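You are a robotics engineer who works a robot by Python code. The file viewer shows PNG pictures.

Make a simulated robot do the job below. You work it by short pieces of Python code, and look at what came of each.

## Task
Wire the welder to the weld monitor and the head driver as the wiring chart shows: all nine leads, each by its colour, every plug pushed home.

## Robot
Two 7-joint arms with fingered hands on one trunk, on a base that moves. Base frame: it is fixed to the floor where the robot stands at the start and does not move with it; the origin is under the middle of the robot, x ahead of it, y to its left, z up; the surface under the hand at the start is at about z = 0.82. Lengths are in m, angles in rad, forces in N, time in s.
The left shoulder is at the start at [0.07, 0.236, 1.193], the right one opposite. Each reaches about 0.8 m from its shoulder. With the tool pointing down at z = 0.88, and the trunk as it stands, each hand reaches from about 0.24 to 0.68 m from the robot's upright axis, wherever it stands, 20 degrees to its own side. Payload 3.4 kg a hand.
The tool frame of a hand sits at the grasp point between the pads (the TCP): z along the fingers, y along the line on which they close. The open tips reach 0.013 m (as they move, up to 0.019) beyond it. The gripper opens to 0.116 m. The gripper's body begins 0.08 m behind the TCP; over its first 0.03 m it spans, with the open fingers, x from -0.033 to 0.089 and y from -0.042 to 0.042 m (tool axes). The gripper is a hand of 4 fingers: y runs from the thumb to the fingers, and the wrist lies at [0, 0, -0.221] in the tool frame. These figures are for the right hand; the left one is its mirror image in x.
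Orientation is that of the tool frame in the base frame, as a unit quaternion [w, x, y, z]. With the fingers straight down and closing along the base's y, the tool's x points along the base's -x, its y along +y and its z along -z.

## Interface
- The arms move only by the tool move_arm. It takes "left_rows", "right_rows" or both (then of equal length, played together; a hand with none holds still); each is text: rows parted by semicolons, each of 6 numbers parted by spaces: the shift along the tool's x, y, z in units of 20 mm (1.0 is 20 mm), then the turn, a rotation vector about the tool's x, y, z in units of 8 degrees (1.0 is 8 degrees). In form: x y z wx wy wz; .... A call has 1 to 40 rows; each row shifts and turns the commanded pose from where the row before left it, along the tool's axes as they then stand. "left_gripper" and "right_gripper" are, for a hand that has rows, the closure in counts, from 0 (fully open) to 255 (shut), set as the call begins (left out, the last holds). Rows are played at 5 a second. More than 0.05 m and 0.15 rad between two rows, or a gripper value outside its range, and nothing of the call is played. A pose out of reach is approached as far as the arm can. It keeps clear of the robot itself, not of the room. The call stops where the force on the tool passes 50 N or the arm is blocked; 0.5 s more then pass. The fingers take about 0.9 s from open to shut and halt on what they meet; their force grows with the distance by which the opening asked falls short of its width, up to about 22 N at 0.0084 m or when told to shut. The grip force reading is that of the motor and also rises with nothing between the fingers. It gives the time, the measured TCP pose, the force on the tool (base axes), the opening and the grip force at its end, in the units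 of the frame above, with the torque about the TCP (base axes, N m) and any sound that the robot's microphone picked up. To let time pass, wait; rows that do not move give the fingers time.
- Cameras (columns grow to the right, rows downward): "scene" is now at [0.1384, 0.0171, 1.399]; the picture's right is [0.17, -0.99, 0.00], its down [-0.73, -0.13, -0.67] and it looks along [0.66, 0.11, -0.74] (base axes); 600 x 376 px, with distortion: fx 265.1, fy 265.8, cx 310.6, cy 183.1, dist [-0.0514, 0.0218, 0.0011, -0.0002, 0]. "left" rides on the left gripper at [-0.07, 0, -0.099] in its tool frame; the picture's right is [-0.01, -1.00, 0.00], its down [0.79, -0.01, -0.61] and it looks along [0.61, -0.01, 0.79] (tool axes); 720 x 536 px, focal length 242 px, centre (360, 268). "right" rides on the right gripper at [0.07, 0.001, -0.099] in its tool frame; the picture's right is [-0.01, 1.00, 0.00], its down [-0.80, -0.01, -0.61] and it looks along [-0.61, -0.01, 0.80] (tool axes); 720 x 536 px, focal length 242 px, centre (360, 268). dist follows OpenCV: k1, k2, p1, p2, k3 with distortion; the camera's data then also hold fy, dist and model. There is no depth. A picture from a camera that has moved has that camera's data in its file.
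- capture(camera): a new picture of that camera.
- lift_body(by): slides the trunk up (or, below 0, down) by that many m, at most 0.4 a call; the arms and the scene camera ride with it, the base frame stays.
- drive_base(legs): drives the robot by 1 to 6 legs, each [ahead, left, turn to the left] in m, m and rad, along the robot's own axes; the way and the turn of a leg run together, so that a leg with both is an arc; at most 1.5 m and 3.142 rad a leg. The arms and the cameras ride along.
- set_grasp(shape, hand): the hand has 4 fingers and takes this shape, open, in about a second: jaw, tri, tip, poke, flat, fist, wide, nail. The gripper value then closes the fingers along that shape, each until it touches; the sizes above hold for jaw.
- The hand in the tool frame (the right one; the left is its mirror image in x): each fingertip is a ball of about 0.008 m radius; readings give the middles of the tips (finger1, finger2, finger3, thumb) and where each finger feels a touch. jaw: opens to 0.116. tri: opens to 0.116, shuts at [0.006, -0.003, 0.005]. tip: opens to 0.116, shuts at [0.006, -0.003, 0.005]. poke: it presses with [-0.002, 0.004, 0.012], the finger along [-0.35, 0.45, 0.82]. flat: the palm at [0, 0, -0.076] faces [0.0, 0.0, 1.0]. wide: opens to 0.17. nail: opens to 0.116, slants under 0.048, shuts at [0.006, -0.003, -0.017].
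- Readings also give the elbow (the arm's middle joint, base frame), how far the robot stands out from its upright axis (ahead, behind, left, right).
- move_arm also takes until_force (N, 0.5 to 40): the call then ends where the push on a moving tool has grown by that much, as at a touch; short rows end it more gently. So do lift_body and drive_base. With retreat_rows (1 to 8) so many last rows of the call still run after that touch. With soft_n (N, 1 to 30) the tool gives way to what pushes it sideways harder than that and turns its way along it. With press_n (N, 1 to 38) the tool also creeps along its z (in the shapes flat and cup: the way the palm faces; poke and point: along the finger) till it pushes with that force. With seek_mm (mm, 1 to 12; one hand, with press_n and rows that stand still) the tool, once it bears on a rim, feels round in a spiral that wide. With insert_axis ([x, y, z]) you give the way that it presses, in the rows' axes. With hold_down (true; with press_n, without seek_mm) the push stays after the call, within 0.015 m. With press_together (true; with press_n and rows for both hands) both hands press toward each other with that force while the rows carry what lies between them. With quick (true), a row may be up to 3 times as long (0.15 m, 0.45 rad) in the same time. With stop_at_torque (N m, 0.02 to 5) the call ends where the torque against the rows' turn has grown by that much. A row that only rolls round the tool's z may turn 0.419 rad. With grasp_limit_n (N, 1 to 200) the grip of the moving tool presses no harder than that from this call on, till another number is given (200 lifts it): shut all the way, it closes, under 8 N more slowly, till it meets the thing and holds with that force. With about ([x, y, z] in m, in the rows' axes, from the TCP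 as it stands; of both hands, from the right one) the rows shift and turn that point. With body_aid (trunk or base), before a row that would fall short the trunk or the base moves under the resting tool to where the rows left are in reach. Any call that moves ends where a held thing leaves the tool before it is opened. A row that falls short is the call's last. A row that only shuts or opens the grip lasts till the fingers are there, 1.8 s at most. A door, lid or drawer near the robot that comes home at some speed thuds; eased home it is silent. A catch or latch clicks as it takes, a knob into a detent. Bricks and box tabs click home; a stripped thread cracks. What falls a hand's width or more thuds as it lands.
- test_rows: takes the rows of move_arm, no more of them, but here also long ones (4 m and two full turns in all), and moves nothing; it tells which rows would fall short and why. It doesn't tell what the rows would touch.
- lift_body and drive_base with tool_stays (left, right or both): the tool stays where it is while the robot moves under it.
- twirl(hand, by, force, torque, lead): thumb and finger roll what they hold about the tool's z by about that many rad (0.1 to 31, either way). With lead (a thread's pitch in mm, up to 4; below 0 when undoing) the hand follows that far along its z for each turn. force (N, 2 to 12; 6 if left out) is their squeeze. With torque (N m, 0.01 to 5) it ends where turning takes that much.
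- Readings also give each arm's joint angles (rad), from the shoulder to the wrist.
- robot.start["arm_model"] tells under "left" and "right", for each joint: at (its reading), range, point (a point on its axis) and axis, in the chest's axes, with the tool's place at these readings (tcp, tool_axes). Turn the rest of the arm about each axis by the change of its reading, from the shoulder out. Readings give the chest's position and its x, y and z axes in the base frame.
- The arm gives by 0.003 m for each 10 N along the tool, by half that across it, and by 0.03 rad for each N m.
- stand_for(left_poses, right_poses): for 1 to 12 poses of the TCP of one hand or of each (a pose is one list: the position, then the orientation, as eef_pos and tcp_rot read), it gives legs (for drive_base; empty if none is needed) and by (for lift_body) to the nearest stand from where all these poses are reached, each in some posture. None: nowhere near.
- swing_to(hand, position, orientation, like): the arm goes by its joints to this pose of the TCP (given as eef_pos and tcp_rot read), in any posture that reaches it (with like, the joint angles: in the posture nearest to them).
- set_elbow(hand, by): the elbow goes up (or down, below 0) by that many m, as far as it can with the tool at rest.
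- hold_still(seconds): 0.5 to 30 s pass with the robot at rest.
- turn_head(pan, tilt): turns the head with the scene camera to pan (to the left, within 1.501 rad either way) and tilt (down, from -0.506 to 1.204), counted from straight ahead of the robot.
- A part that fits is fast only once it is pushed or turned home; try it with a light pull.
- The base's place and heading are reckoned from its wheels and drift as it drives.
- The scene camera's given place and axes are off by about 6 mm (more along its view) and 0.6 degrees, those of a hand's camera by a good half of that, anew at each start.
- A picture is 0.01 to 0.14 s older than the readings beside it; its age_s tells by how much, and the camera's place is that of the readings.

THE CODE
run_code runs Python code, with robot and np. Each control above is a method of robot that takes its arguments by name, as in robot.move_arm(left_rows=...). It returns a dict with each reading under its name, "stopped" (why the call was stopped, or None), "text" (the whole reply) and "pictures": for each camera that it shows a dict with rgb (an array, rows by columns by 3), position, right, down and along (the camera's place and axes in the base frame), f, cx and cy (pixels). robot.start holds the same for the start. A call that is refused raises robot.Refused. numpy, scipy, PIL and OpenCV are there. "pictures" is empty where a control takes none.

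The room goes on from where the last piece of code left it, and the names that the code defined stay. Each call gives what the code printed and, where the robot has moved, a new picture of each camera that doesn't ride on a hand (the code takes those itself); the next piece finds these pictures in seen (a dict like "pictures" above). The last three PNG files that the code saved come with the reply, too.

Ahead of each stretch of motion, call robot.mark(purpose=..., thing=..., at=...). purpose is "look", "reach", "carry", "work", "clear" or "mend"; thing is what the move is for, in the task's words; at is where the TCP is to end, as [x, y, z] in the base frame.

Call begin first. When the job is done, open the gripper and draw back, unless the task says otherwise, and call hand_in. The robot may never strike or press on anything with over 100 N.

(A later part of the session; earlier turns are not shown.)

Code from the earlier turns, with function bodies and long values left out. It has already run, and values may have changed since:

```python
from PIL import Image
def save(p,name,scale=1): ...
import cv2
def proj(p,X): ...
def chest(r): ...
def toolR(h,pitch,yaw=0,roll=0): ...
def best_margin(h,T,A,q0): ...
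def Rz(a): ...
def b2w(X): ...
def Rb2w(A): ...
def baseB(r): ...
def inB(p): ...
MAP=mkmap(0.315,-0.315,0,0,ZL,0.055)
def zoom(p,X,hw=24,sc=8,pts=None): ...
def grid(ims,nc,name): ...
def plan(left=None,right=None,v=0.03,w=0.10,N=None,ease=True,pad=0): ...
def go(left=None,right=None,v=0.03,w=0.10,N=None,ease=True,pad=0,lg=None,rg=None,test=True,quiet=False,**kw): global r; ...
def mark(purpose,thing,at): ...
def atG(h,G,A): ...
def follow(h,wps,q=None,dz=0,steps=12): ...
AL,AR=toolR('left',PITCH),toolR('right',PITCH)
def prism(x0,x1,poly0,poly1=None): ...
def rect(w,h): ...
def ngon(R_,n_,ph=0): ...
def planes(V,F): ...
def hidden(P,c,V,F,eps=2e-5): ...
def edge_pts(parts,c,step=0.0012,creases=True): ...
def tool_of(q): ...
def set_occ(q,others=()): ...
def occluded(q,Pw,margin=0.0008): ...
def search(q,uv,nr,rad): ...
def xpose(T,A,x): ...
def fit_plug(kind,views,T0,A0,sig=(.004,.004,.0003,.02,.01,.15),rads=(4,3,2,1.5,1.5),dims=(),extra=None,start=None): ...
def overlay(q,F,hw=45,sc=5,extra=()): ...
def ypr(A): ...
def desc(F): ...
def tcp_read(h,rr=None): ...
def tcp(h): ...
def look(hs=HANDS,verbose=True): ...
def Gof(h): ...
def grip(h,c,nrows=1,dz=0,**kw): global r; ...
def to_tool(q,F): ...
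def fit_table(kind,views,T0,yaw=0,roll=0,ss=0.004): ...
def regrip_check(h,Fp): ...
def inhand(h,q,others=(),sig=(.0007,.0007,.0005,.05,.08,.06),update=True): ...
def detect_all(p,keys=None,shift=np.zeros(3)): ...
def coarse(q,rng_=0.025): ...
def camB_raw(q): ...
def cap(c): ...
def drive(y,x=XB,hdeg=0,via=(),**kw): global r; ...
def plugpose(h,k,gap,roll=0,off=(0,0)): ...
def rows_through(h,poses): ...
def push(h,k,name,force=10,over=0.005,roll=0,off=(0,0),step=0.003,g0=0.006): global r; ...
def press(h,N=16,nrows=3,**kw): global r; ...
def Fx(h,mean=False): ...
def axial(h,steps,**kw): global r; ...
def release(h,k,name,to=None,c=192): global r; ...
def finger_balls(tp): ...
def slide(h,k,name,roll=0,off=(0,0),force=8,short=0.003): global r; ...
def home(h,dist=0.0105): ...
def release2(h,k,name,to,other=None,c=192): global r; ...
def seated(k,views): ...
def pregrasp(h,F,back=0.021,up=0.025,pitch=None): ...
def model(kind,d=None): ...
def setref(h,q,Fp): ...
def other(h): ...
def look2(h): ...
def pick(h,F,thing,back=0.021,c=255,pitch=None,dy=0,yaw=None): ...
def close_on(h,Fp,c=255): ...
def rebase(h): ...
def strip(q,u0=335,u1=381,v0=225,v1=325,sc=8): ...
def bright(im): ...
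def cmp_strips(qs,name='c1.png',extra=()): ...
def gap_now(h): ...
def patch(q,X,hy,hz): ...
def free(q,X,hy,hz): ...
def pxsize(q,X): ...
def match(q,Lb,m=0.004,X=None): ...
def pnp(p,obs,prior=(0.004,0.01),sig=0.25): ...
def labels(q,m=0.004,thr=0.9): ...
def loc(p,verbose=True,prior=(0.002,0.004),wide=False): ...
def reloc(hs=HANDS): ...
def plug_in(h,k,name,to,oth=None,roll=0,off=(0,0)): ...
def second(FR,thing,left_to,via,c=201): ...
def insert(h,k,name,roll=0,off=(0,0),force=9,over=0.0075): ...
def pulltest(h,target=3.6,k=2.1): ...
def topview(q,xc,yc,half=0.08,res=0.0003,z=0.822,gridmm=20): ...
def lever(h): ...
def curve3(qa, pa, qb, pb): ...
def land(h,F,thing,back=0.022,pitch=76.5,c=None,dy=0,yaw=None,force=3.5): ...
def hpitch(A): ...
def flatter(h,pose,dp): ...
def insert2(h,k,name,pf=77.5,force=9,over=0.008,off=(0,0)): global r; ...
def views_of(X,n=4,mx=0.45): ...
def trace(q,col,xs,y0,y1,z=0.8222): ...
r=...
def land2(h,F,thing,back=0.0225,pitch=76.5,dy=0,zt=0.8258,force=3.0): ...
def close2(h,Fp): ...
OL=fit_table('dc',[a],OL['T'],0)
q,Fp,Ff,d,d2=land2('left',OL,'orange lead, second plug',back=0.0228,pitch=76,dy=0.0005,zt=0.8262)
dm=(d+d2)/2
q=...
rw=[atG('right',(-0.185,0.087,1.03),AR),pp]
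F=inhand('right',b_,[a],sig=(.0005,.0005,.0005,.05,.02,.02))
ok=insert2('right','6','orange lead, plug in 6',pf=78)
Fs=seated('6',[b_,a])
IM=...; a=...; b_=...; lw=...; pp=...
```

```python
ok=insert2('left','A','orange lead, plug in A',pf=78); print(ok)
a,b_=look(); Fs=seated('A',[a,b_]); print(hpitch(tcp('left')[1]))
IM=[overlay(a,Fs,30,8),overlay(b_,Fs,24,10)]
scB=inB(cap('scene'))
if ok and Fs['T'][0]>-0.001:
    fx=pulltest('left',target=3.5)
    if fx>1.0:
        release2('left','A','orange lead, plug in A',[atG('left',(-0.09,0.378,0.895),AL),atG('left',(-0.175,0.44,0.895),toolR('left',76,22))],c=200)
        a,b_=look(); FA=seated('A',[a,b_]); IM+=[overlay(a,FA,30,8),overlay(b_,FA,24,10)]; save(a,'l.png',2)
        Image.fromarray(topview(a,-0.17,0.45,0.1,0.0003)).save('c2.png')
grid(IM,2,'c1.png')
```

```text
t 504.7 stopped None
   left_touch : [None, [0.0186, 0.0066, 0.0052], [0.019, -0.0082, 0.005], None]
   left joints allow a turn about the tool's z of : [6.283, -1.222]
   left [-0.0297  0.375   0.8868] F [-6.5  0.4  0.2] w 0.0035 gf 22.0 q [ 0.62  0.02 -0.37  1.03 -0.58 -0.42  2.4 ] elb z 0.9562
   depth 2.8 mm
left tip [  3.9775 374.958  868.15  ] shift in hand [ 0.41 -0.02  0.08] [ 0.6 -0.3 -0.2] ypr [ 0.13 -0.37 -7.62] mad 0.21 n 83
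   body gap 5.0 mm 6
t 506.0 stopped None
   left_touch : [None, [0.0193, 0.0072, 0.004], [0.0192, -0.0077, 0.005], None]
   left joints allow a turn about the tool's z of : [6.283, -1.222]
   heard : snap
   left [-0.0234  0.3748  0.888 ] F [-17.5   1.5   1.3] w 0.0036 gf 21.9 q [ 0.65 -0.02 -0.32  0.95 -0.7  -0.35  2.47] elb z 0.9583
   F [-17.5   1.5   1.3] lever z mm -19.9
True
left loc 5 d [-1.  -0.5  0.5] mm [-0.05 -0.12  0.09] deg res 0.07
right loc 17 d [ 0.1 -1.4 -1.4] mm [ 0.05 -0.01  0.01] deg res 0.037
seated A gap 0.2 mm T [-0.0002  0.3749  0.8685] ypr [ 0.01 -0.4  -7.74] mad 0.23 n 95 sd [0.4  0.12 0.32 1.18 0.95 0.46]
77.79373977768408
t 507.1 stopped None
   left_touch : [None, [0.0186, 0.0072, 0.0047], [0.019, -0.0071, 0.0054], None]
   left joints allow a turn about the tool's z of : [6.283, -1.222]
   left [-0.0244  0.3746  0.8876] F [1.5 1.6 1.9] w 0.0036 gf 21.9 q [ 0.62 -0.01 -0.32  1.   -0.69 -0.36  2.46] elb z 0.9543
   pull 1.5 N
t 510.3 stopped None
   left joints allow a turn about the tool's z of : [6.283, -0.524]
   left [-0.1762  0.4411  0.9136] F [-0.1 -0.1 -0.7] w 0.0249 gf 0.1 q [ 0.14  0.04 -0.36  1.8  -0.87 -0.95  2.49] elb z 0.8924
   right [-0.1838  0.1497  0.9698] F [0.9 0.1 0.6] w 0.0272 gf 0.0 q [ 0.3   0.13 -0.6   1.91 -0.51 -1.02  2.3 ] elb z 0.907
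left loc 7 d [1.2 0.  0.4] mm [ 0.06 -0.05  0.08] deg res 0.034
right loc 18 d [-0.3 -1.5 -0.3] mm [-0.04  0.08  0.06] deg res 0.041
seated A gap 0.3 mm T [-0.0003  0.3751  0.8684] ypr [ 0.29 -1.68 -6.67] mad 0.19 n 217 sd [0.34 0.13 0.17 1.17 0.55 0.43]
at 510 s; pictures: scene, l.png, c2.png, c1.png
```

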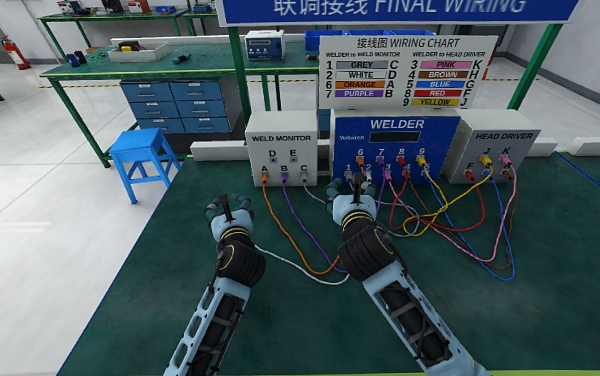

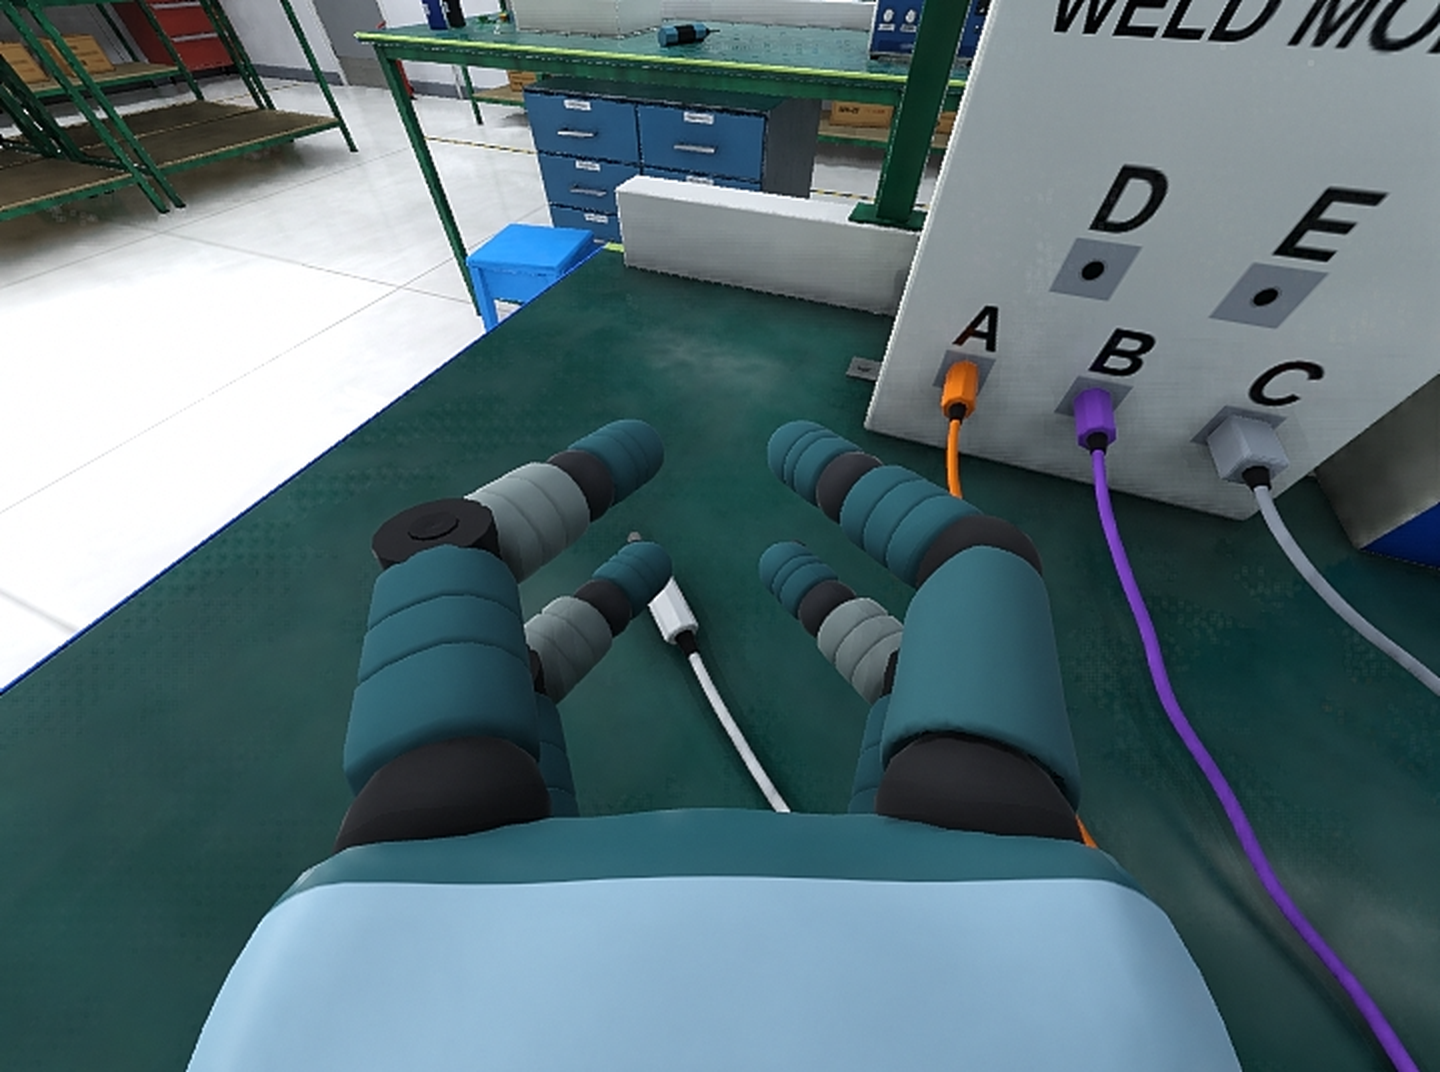

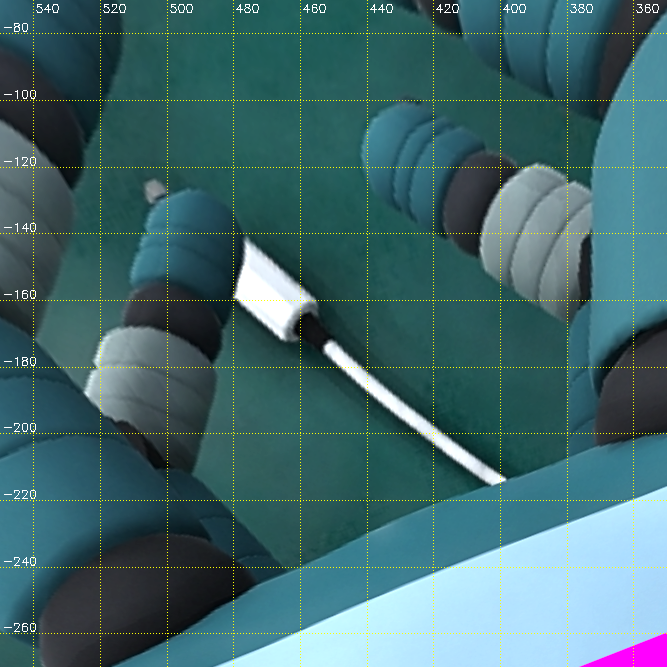

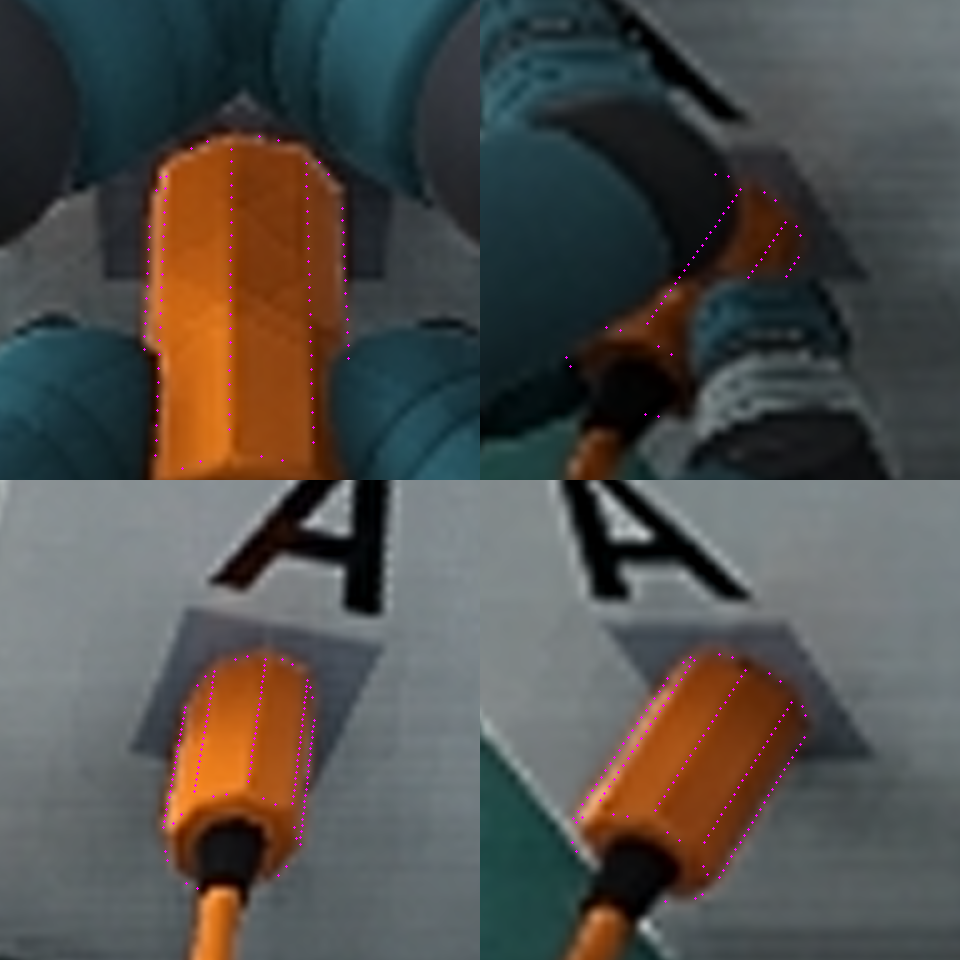

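```python
WL=fit_table('jack',[a],(-0.148,0.482),47); print(desc(WL))
grid([overlay(a,WL,48,6)],1,'c1.png')
pg=pregrasp('left',WL,0.02,0.024,76); G=WL['T']-WL['A'][:,0]*0.022
wp=[pg,atG('left',G,pg[1])]
follow('left',wp)
print(robot.test_rows(**plan(wp,v=0.02))['text'][:900])
cp,cR=chest(r)
for dyb in (0,-0.1,-0.2):
    T_,A_=wp[-1]; print(dyb,best_margin('left',cR.T@(b2w(T_-[0,dyb,0])-cp),cR.T@Rb2w(A_),np.array(r['left_joint angles'])))
```

```text
T [-0.1487  0.4809  0.8267] ypr [48.49 -0.02  0.48] mad 0.16 n 91 sd [0.27 0.11 0.2  0.93 0.22 0.3 ]
left [ 0.4  -0.16 -0.34  1.23 -1.29 -1.25  2.96] 0.0 elbow [-0.592  0.412  0.925] wrist [-0.308  0.301  0.924]
left [ 0.37 -0.34 -0.07  1.15 -1.57 -1.06  3.  ] 0.0017 elbow [-0.602  0.373  0.932] wrist [-0.307  0.304  0.902]
left hand would fall short: row 7 (row 7: the arm would meet the robot's body; short by 0.006 m and 0.0 rad; the last pose is in reach with the trunk moved by -0.05 m; with body_aid the robot looks for a place from which the rows are in reach)
left fingertips at the last pose, as now bent (base frame): [[0.851, -0.549, 0.865], [0.855, -0.54, 0.828], [0.815, -0.527, 0.828], [0.813, -0.536, 0.865]]
0 (array([ 0.3712, -0.3084, -0.1129,  1.1538, -1.5272, -1.0861,  3.002 ]), np.float64(0.0017242452792398401), np.float64(3.423927807943983e-13), array([ 0.1865,  0.1482, -0.2305]))
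-0.1 (array([ 0.3196, -0.1286, -0.038 ,  1.2924, -1.3411, -0.9584,  2.901 ]), np.float64(7.218183667760517e-05), np.float64(0.10100623714406654), array([ 0.1783,  0.1982, -0.2472]))
-0.2 (array([ 0.331 , -0.0646,  0.2038,  1.3075, -1.2579, -0.727 ,  2.7713]), np.float64(3.014954009323238e-05), np.float64(0.23068610421108815), array([ 0.1812,  0.2225, -0.2481]))
at 510 s; pictures: scene, c1.png
```

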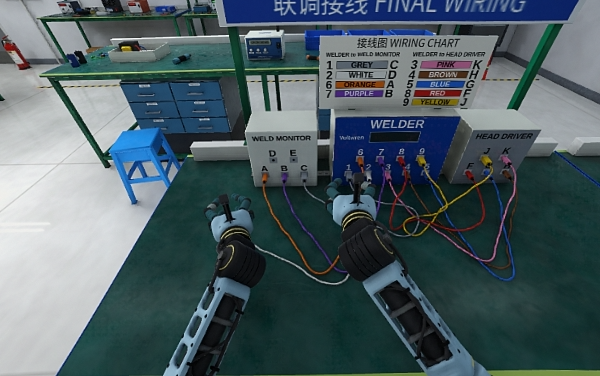

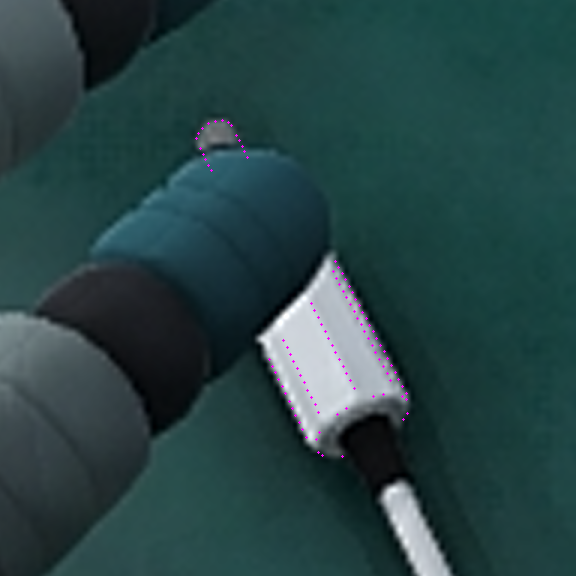

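```python
for pitch,yaw in ((76,42),(74,42),(74,40),(73,38)):
    A=toolR('left',pitch,yaw); G=WL['T']-WL['A'][:,0]*0.022; G[2]=0.8262
    wp=[atG('left',G+[-0.002,-0.002,0.024],A),atG('left',G,A)]
    print(pitch,yaw,robot.test_rows(**plan(wp,v=0.02))['text'][:130].replace('\n',' ')); follow('left',wp)
```

```text
76 42 every row is in reach left fingertips at the last pose, as now bent (base frame): [[0.85, -0.551, 0.864], [0.854, -0.542, 0.827], 
left [ 0.32 -0.11 -0.34  1.36 -1.23 -1.15  2.88] 0.0 elbow [-0.61   0.426  0.913] wrist [-0.325  0.318  0.923]
left [ 0.33 -0.1  -0.35  1.27 -1.25 -1.12  2.97] 0.0 elbow [-0.608  0.428  0.914] wrist [-0.323  0.32   0.899]
74 42 every row is in reach left fingertips at the last pose, as now bent (base frame): [[0.849, -0.552, 0.864], [0.854, -0.542, 0.827],
left [ 0.33 -0.12 -0.33  1.37 -1.19 -1.15  2.84] 0.0 elbow [-0.609  0.424  0.914] wrist [-0.323  0.32   0.931]
left [ 0.33 -0.11 -0.33  1.29 -1.21 -1.13  2.92] 0.0 elbow [-0.607  0.427  0.915] wrist [-0.321  0.322  0.907]
74 40 every row is in reach left fingertips at the last pose, as now bent (base frame): [[0.848, -0.553, 0.864], [0.854, -0.542, 0.827],
left [ 0.31 -0.1  -0.33  1.41 -1.16 -1.12  2.82] 0.0 elbow [-0.614  0.429  0.911] wrist [-0.328  0.326  0.931]
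left [ 0.31 -0.09 -0.33  1.32 -1.19 -1.09  2.9 ] 0.0 elbow [-0.613  0.431  0.912] wrist [-0.326  0.328  0.907]
73 38 every row is in reach left fingertips at the last pose, as now bent (base frame): [[0.847, -0.554, 0.864], [0.853, -0.543, 0.828],
left [ 0.29 -0.09 -0.32  1.45 -1.12 -1.1   2.77] 0.0 elbow [-0.618  0.432  0.909] wrist [-0.332  0.333  0.935]
left [ 0.29 -0.08 -0.32  1.37 -1.15 -1.06  2.85] 0.0 elbow [-0.617  0.435  0.909] wrist [-0.33   0.335  0.911]
at 510 s; pictures: scene
```

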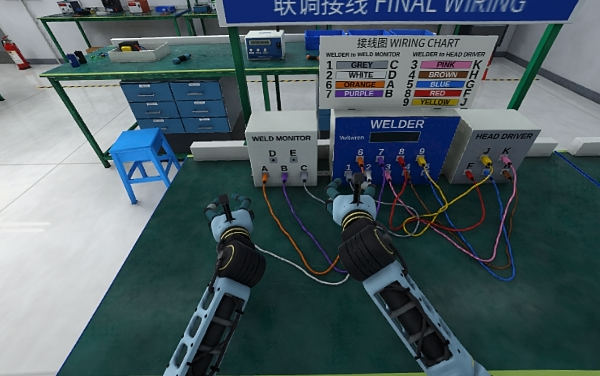

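```python
A=toolR('left',75,41.5); G=WL['T']-WL['A'][:,0]*0.022; G[2]=0.8262
mark("reach","white lead, second plug",atG('left',G,A)[0])
go([atG('left',G+[-0.003,-0.003,0.026],A)],v=0.018)
a,b_=look(); WL=fit_table('jack',[a],WL['T'],ypr(WL['A'])[0]); print(desc(WL))
G=WL['T']-WL['A'][:,0]*0.0222; G[2]=0.8265
go([atG('left',G+[0,0,0.013],A),atG('left',G,A)],v=0.005,w=0.05,ease=False,until_force=3.0)
q,o=look2('left'); Fp=fit_table('jack',[q],WL['T'],ypr(WL['A'])[0]); d=Rz(-np.radians(ypr(Fp['A'])[0]))@(Gof('left')-Fp['T']); print(d*1000,desc(Fp),q['nsock'])
IM=[overlay(q,Fp,48,5)]
if abs(d[0]+0.022)<0.003 and abs(d[1])<0.003 and d[2]<0.0015:
    q,Fq=close2('left',Fp); IM.append(overlay(q,Fq,48,5))
save(q,'l.png',2); grid(IM,2,'c1.png')
```

```text
t 511.8 stopped None
   left joints allow a turn about the tool's z of : [6.283, -0.175]
   left [-0.1657  0.4638  0.8737] F [-0.5  0.7 -0.5] w 0.0249 gf 0.0 q [ 0.3  -0.13 -0.32  1.41 -1.23 -1.14  2.84] elb z 0.91
left no landmarks
right loc 18 d [-0.3 -1.5 -0.4] mm [-0.04  0.09  0.06] deg res 0.037
T [-0.1497  0.4807  0.8267] ypr [48.24 -0.02  0.37] mad 0.20 n 154 sd [0.23 0.06 0.19 0.8  0.21 0.19]
t 513.4 stopped None
   left_touch : [None, [0.0261, 0.0195, 0.0054], [0.025, -0.0205, 0.0061], None]
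   left joints allow a turn about the tool's z of : [6.283, 0.0]
   left [-0.1653  0.4632  0.8465] F [-0.2  0.8  0.4] w 0.0249 gf 0.1 q [ 0.3  -0.12 -0.33  1.32 -1.25 -1.12  2.93] elb z 0.9093
[-21.8926  -0.4015   0.2531] T [-0.1511  0.4798  0.8266] ypr [48.46  0.    0.39] mad 0.21 n 172 sd [0.25 0.05 0.19 0.7  0.21 0.16] 0
t 515.0 stopped None
   left_mean force : [0.05, -0.05, 2.27]
   left_touch : [None, [0.0187, 0.008, 0.0049], [0.0185, -0.0078, 0.0036], None]
   right_mean force : [0.26, 0.17, 0.17]
   left joints allow a turn about the tool's z of : [6.283, 0.0]
   left [-0.1655  0.4633  0.8463] F [ 0.5 -1.   2.1] w 0.0023 gf 22.2 q [ 0.3  -0.12 -0.33  1.32 -1.25 -1.12  2.93] elb z 0.9093
   tips [[-0.0186, 0.0048, 0.0037], [0.0196, 0.0128, 0.0053], [0.0191, -0.0117, 0.0049], [-0.0192, -0.0044, 0.003]]
ref T [-0.1504  0.4793  0.8263] ypr [45.05  0.04 -1.87] mad 0.29 n 83 sd [0.49 0.14 0.46 1.25 0.62 0.53] [-22.1  -0.6   0.3]
at 515 s; pictures: scene, l.png, c1.png
```

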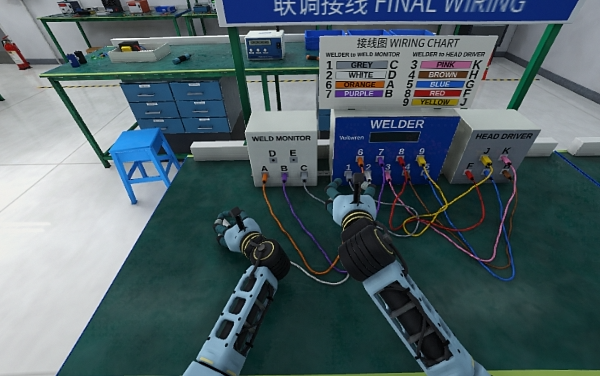

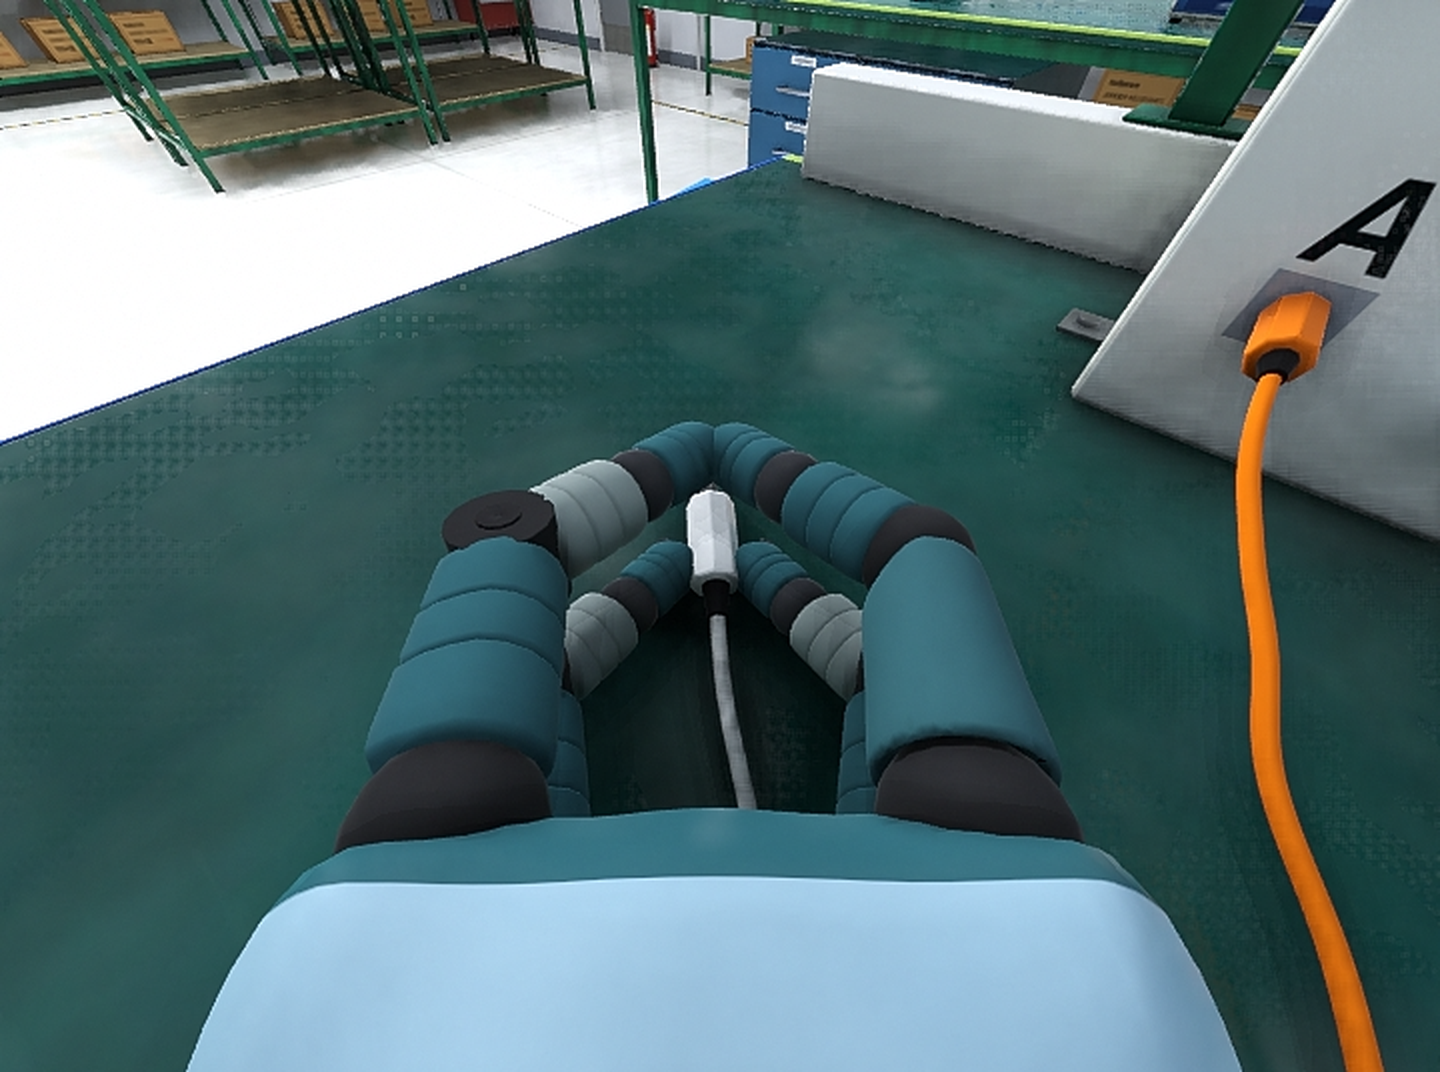

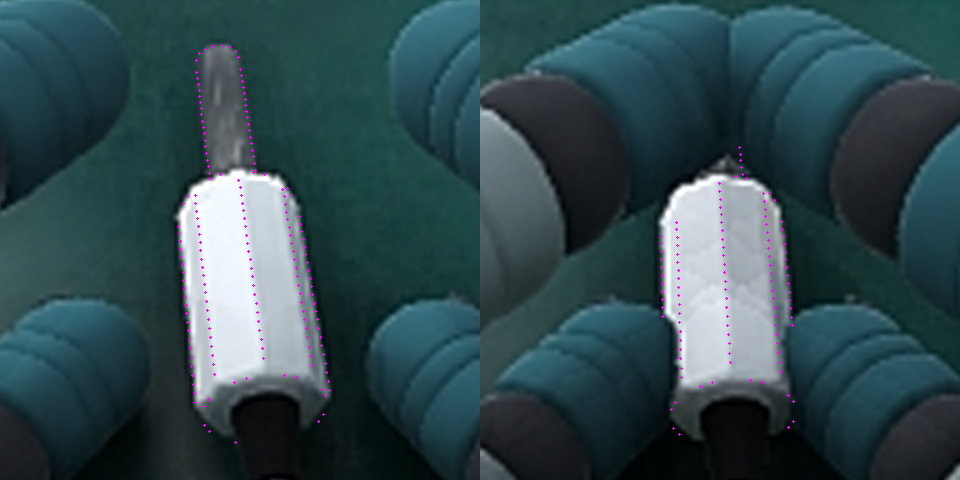

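```python
G0=Gof('left'); A0=tcp('left')[1]; pp=plugpose('left','D',0.014)
mark("carry","white lead to socket D",pp[0])
go([atG('left',G0+[-0.001,-0.003,0.035],A0),atG('left',(-0.15,0.41,0.915),toolR('left',75,18)),atG('left',(-0.105,0.355,0.93),pp[1]),pp],v=0.02)
a,b_=look()
for i in range(3):
    Fl=inhand('left',a,[b_],sig=(.0007,.0007,.0007,.05,.03,.04)); rebase('left'); print(Fl['A'].T@(Gof('left')-Fl['T'])*1000)
IM=[overlay(a,Fl,48,5),overlay(b_,Fl,30,8)]; save(a,'l.png',2); grid(IM,2,'c1.png')
```

```text
t 518.1 stopped None
   left_touch : [None, [0.0189, 0.0072, 0.0056], [0.0174, -0.0064, 0.0034], None]
   left joints allow a turn about the tool's z of : [6.283, -0.698]
   left [-0.0659  0.3442  0.9427] F [ 0.2 -0.1  0.1] w 0.0022 gf 21.8 q [ 0.53  0.04 -0.4   1.4  -0.32 -0.67  2.13] elb z 0.9393
left loc 6 d [ 0.3 -0.5  0.5] mm [0.09 0.03 0.02] deg res 0.03
right loc 17 d [-0.3 -1.5 -0.4] mm [-0.04  0.09  0.06] deg res 0.04
left tip [-13.84   343.4661 922.4505] shift in hand [ 0.36 -0.59 -0.43] [-2.7 -0.1 -1.5] ypr [-1.41  0.22 -5.02] mad 0.17 n 210
[-24.2007  -1.0398  -0.2836]
left tip [-13.7986 343.4247 922.4827] shift in hand [ 0.04 -0.01 -0.  ] [ 0.1 -0.1 -0.1] ypr [-1.48  0.15 -4.95] mad 0.17 n 208
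[-24.242   -1.0659  -0.2516]
left tip [-13.793  343.4158 922.4859] shift in hand [ 0.01 -0.   -0.  ] [ 0. -0. -0.] ypr [-1.49  0.14 -4.91] mad 0.17 n 206
[-24.2475  -1.0724  -0.2459]
at 518 s; pictures: scene, l.png, c1.png
```

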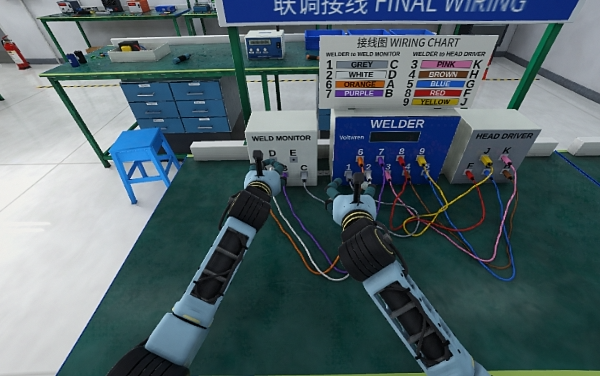

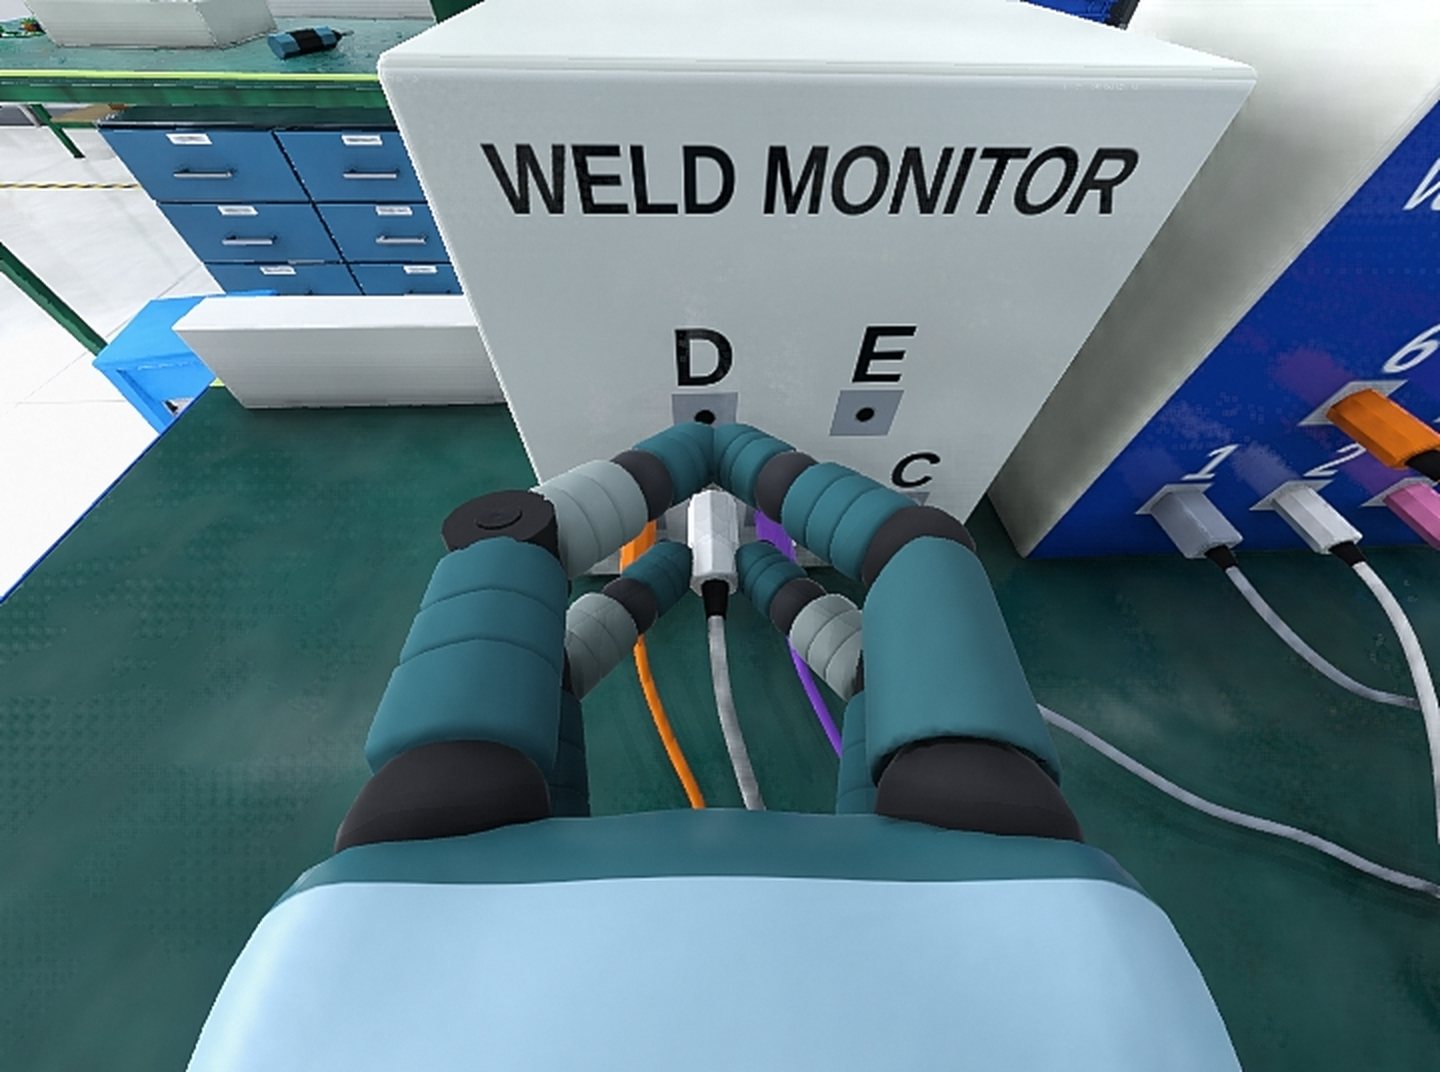

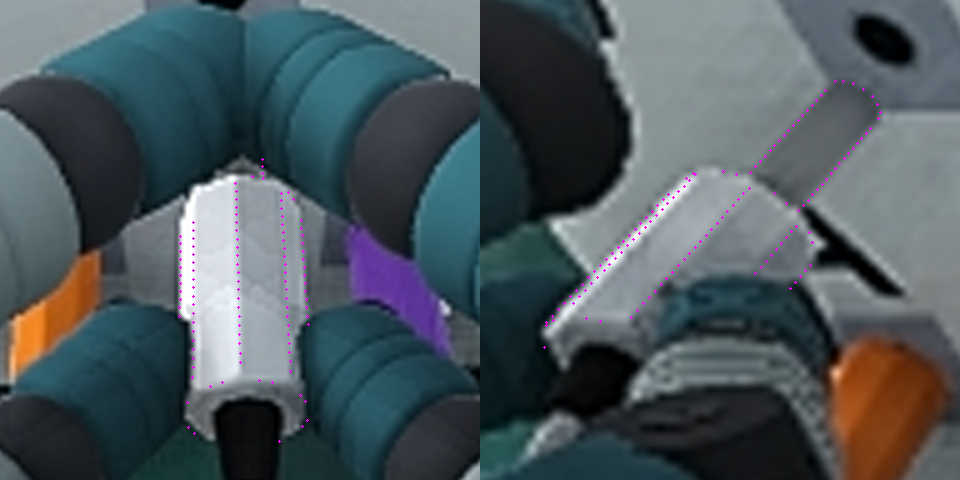

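```python
ok=insert2('left','D','white lead, plug in D',pf=77); print(ok)
a,b_=look(); Fs=seated('D',[a,b_]); print(hpitch(tcp('left')[1]))
IM=[overlay(a,Fs,30,8),overlay(b_,Fs,24,10)]; grid(IM,2,'c1.png')
if ok and Fs['T'][0]>-0.001:
    fx=pulltest('left',target=3.8)
```

```text
t 520.1 stopped None
   left_touch : [None, [0.0188, 0.0079, 0.0052], [0.0177, -0.007, 0.0035], None]
   left joints allow a turn about the tool's z of : [6.283, -0.873]
   left [-0.0382  0.3454  0.9432] F [-4.2  0.4 -0.3] w 0.0022 gf 21.6 q [ 0.62  0.   -0.39  1.23 -0.39 -0.6   2.19] elb z 0.9567
   depth 14.2 mm
t 521.9 stopped None
   left_touch : [None, [0.0189, 0.0082, 0.005], [0.0186, -0.0073, 0.0038], None]
   left joints allow a turn about the tool's z of : [6.283, -0.873]
   heard : snap
   left [-0.0222  0.3444  0.9427] F [-17.3   0.2  -1.4] w 0.0024 gf 21.1 q [ 0.69 -0.03 -0.36  1.09 -0.45 -0.52  2.23] elb z 0.9657
   F [-17.3   0.2  -1.4] lever z mm -21.2
True
left loc 3 d [ 1.4 -0.7  1.2] mm [0.09 0.14 0.03] deg res 0.02
right loc 15 d [ 0.5 -1.5 -0.4] mm [-0.01  0.05  0.05] deg res 0.033
seated D gap -0.1 mm T [0.0001 0.3447 0.9235] ypr [ 0.35 -0.3  -4.11] mad 0.19 n 154 sd [0.26 0.11 0.16 0.95 0.53 0.46]
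76.69401546840948
t 523.0 stopped None
   left_touch : [None, [0.0186, 0.0086, 0.0042], [0.0179, -0.0071, 0.0038], None]
   left joints allow a turn about the tool's z of : [6.283, -0.873]
   left [-0.0246  0.3438  0.9435] F [2.4 0.2 1.4] w 0.0022 gf 22.1 q [ 0.66 -0.03 -0.36  1.14 -0.45 -0.52  2.23] elb z 0.9621
   pull 2.4 N
at 523 s; pictures: scene, c1.png
```

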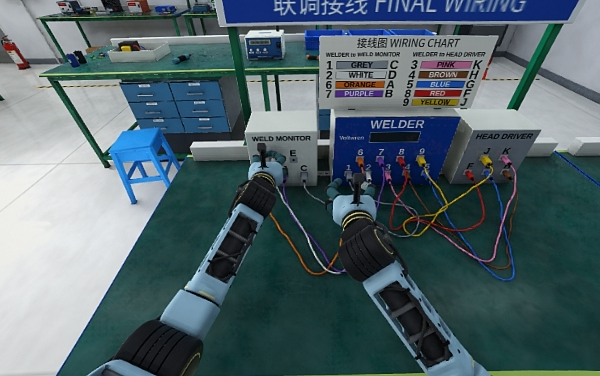

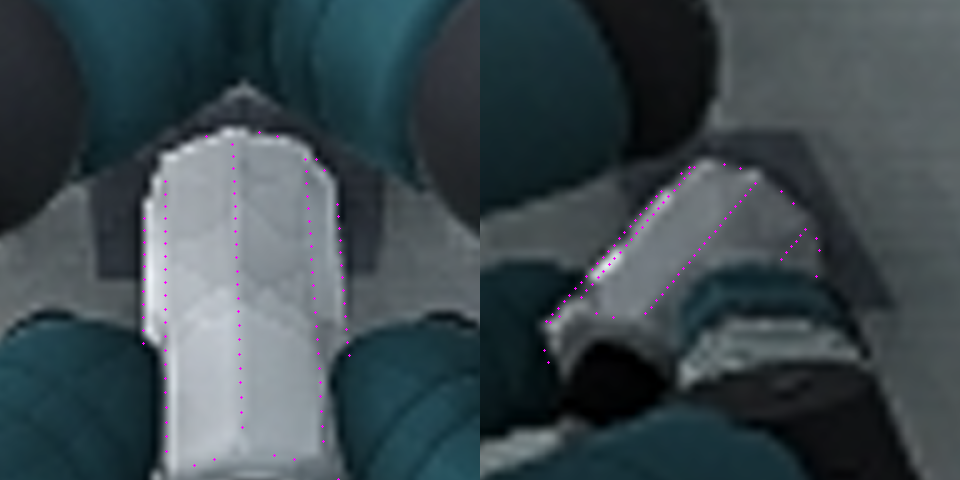

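```python
release2('left','D','white lead, plug in D',[atG('left',(-0.09,0.346,0.95),AL),atG('left',(-0.23,0.31,0.985),AL)],[atG('right',(-0.23,-0.13,0.985),AR)],c=196)
a,b_=look(); save(a,'l.png',2); save(b_,'r.png',2)
chart={'1':'grey','C':'grey','2':'white','D':'white','6':'orange','A':'orange','7':'purple','B':'purple','3':'pink','K':'pink','4':'brown','H':'brown','5':'blue','G':'blue','8':'red','F':'red','9':'yellow','J':'yellow'}
def seen_in(q,X):
    uv=proj(q,X)[0]; return 15<uv[0]<705 and 15<uv[1]<400 and not occluded(q,np.array([X+[-.002,0,0],X+[-.028,0,0]]),0.002).any()
ims=[]
for k,col in chart.items():
    vs=sorted([q for q in (a,b_) if seen_in(q,MAP[k])],key=lambda q:np.linalg.norm(q['position']-MAP[k]))
    if not vs: print(k,'not seen'); continue
    print(col,len(vs),end=' '); Fk=seated(k,vs)
    im=zoom(vs[0],MAP[k]+[-0.008,0,0.008],30,5)[0].copy(); im=np.clip(im*1.3,0,255).astype('uint8'); cv2.putText(im,k+' '+col,(4,290),0,0.7,(255,255,255),2); ims.append(im)
grid(ims,6,'c1.png')
```

```text
t 527.1 stopped None
   left joints allow a turn about the tool's z of : [6.283, -0.524]
   right joints allow a turn about the tool's z of : [1.92, -6.109]
   left [-0.2302  0.3096  1.0038] F [-0.1  0.7 -0.1] w 0.0271 gf 0.1 q [ 0.15  0.04 -0.56  2.13 -0.57 -1.11  2.13] elb z 0.8952
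   right [-0.2319 -0.1294  1.0038] F [ 0.3  0.2 -0.5] w 0.0272 gf 0.1 q [-0.21  0.89  0.16  2.19  0.32 -0.68  2.2 ] elb z 0.9897
left loc 16 d [ 0.  -0.5 -0.2] mm [ 0.01 -0.05  0.01] deg res 0.032
right loc 19 d [ 0.5 -2.8 -0.3] mm [0.02 0.03 0.01] deg res 0.037
grey 2 seated 1 gap -0.0 mm T [0.     0.1201 0.8689] ypr [ 0.81 -0.68  0.39] mad 0.20 n 227 sd [0.28 0.19 0.2  0.82 0.6  0.59]
grey 1 seated C gap -1.4 mm T [0.0014 0.2549 0.8686] ypr [-0.15 -0.79 -0.41] mad 0.64 n 93 sd [0.49 0.36 0.28 1.03 0.74 0.99]
white 2 seated 2 gap 0.5 mm T [-0.0005  0.0601  0.8686] ypr [ 0.17 -0.39 -8.3 ] mad 0.24 n 233 sd [0.48 0.19 0.19 1.8  0.6  0.6 ]
white 1 seated D gap 0.0 mm T [-0.      0.3447  0.9235] ypr [-0.11 -0.18 -3.58] mad 0.20 n 123 sd [0.96 0.19 0.37 1.95 1.04 0.62]
orange 2 seated 6 gap 0.2 mm T [-0.0002  0.09    0.9235] ypr [ 0.09 -0.28 -6.97] mad 0.21 n 212 sd [0.37 0.18 0.16 1.46 0.49 0.55]
orange 1 seated A gap -0.1 mm T [0.0001 0.3749 0.8683] ypr [ 0.26 -1.08 -5.04] mad 0.16 n 101 sd [0.47 0.37 0.22 1.55 0.63 1.05]
purple 2 seated 7 gap 0.1 mm T [-0.0001  0.0301  0.9236] ypr [-0.47 -0.22 34.73] mad 0.21 n 204 sd [0.34 0.19 0.16 1.5  0.51 0.58]
purple 2 seated B gap 0.1 mm T [-0.0001  0.3148  0.8686] ypr [ 0.27 -0.53 -6.58] mad 0.19 n 187 sd [0.37 0.22 0.2  1.53 0.6  0.68]
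pink 2 seated 3 gap 0.0 mm T [-0.      0.0003  0.8686] ypr [ 0.8  -2.01 -9.89] mad 0.47 n 236 sd [0.4  0.21 0.2  1.77 0.65 0.64]
pink 1 seated K gap 0.1 mm T [-0.0001 -0.3451  0.9237] ypr [ 0.03 -0.35 36.55] mad 0.23 n 97 sd [0.73 0.33 0.28 2.19 0.66 0.99]
brown 1 seated 4 gap -0.1 mm T [ 0.0001 -0.06    0.8686] ypr [ 0.3   0.57 -5.07] mad 0.25 n 100 sd [0.53 0.35 0.26 2.73 0.79 0.98]
brown 1 seated H gap 0.2 mm T [-0.0002 -0.375   0.8685] ypr [ -0.27  -0.63 -12.02] mad 0.29 n 93 sd [0.68 0.31 0.3  2.89 0.93 0.86]
blue 2 seated 5 gap -0.3 mm T [ 0.0003 -0.1202  0.8685] ypr [ 0.65  0.59 -9.05] mad 0.30 n 235 sd [0.39 0.19 0.19 1.68 0.63 0.59]
blue 1 seated G gap 2.4 mm T [-0.0024 -0.315   0.8685] ypr [  0.08  -0.12 -15.35] mad 0.19 n 90 sd [0.85 0.29 0.33 2.32 0.96 0.78]
red 2 seated 8 gap 0.0 mm T [-0.     -0.0299  0.9235] ypr [ 0.34  0.59 -7.13] mad 0.32 n 211 sd [0.34 0.18 0.16 1.7  0.52 0.57]
red 1 seated F gap 0.2 mm T [-0.0002 -0.2551  0.8686] ypr [ 0.66  0.42 -9.39] mad 0.13 n 71 sd [0.75 0.3  0.37 4.6  0.99 0.71]
yellow 2 seated 9 gap 0.4 mm T [-0.0004 -0.0898  0.9238] ypr [ 0.22 -2.21 -1.13] mad 0.24 n 237 sd [0.24 0.18 0.16 0.66 0.49 0.52]
yellow 1 seated J gap 0.6 mm T [-0.0006 -0.2849  0.9234] ypr [-0.91 -1.02  0.24] mad 0.18 n 109 sd [0.64 0.28 0.3  0.93 0.66 0.72]
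at 527 s; pictures: scene, l.png, r.png, c1.png
```

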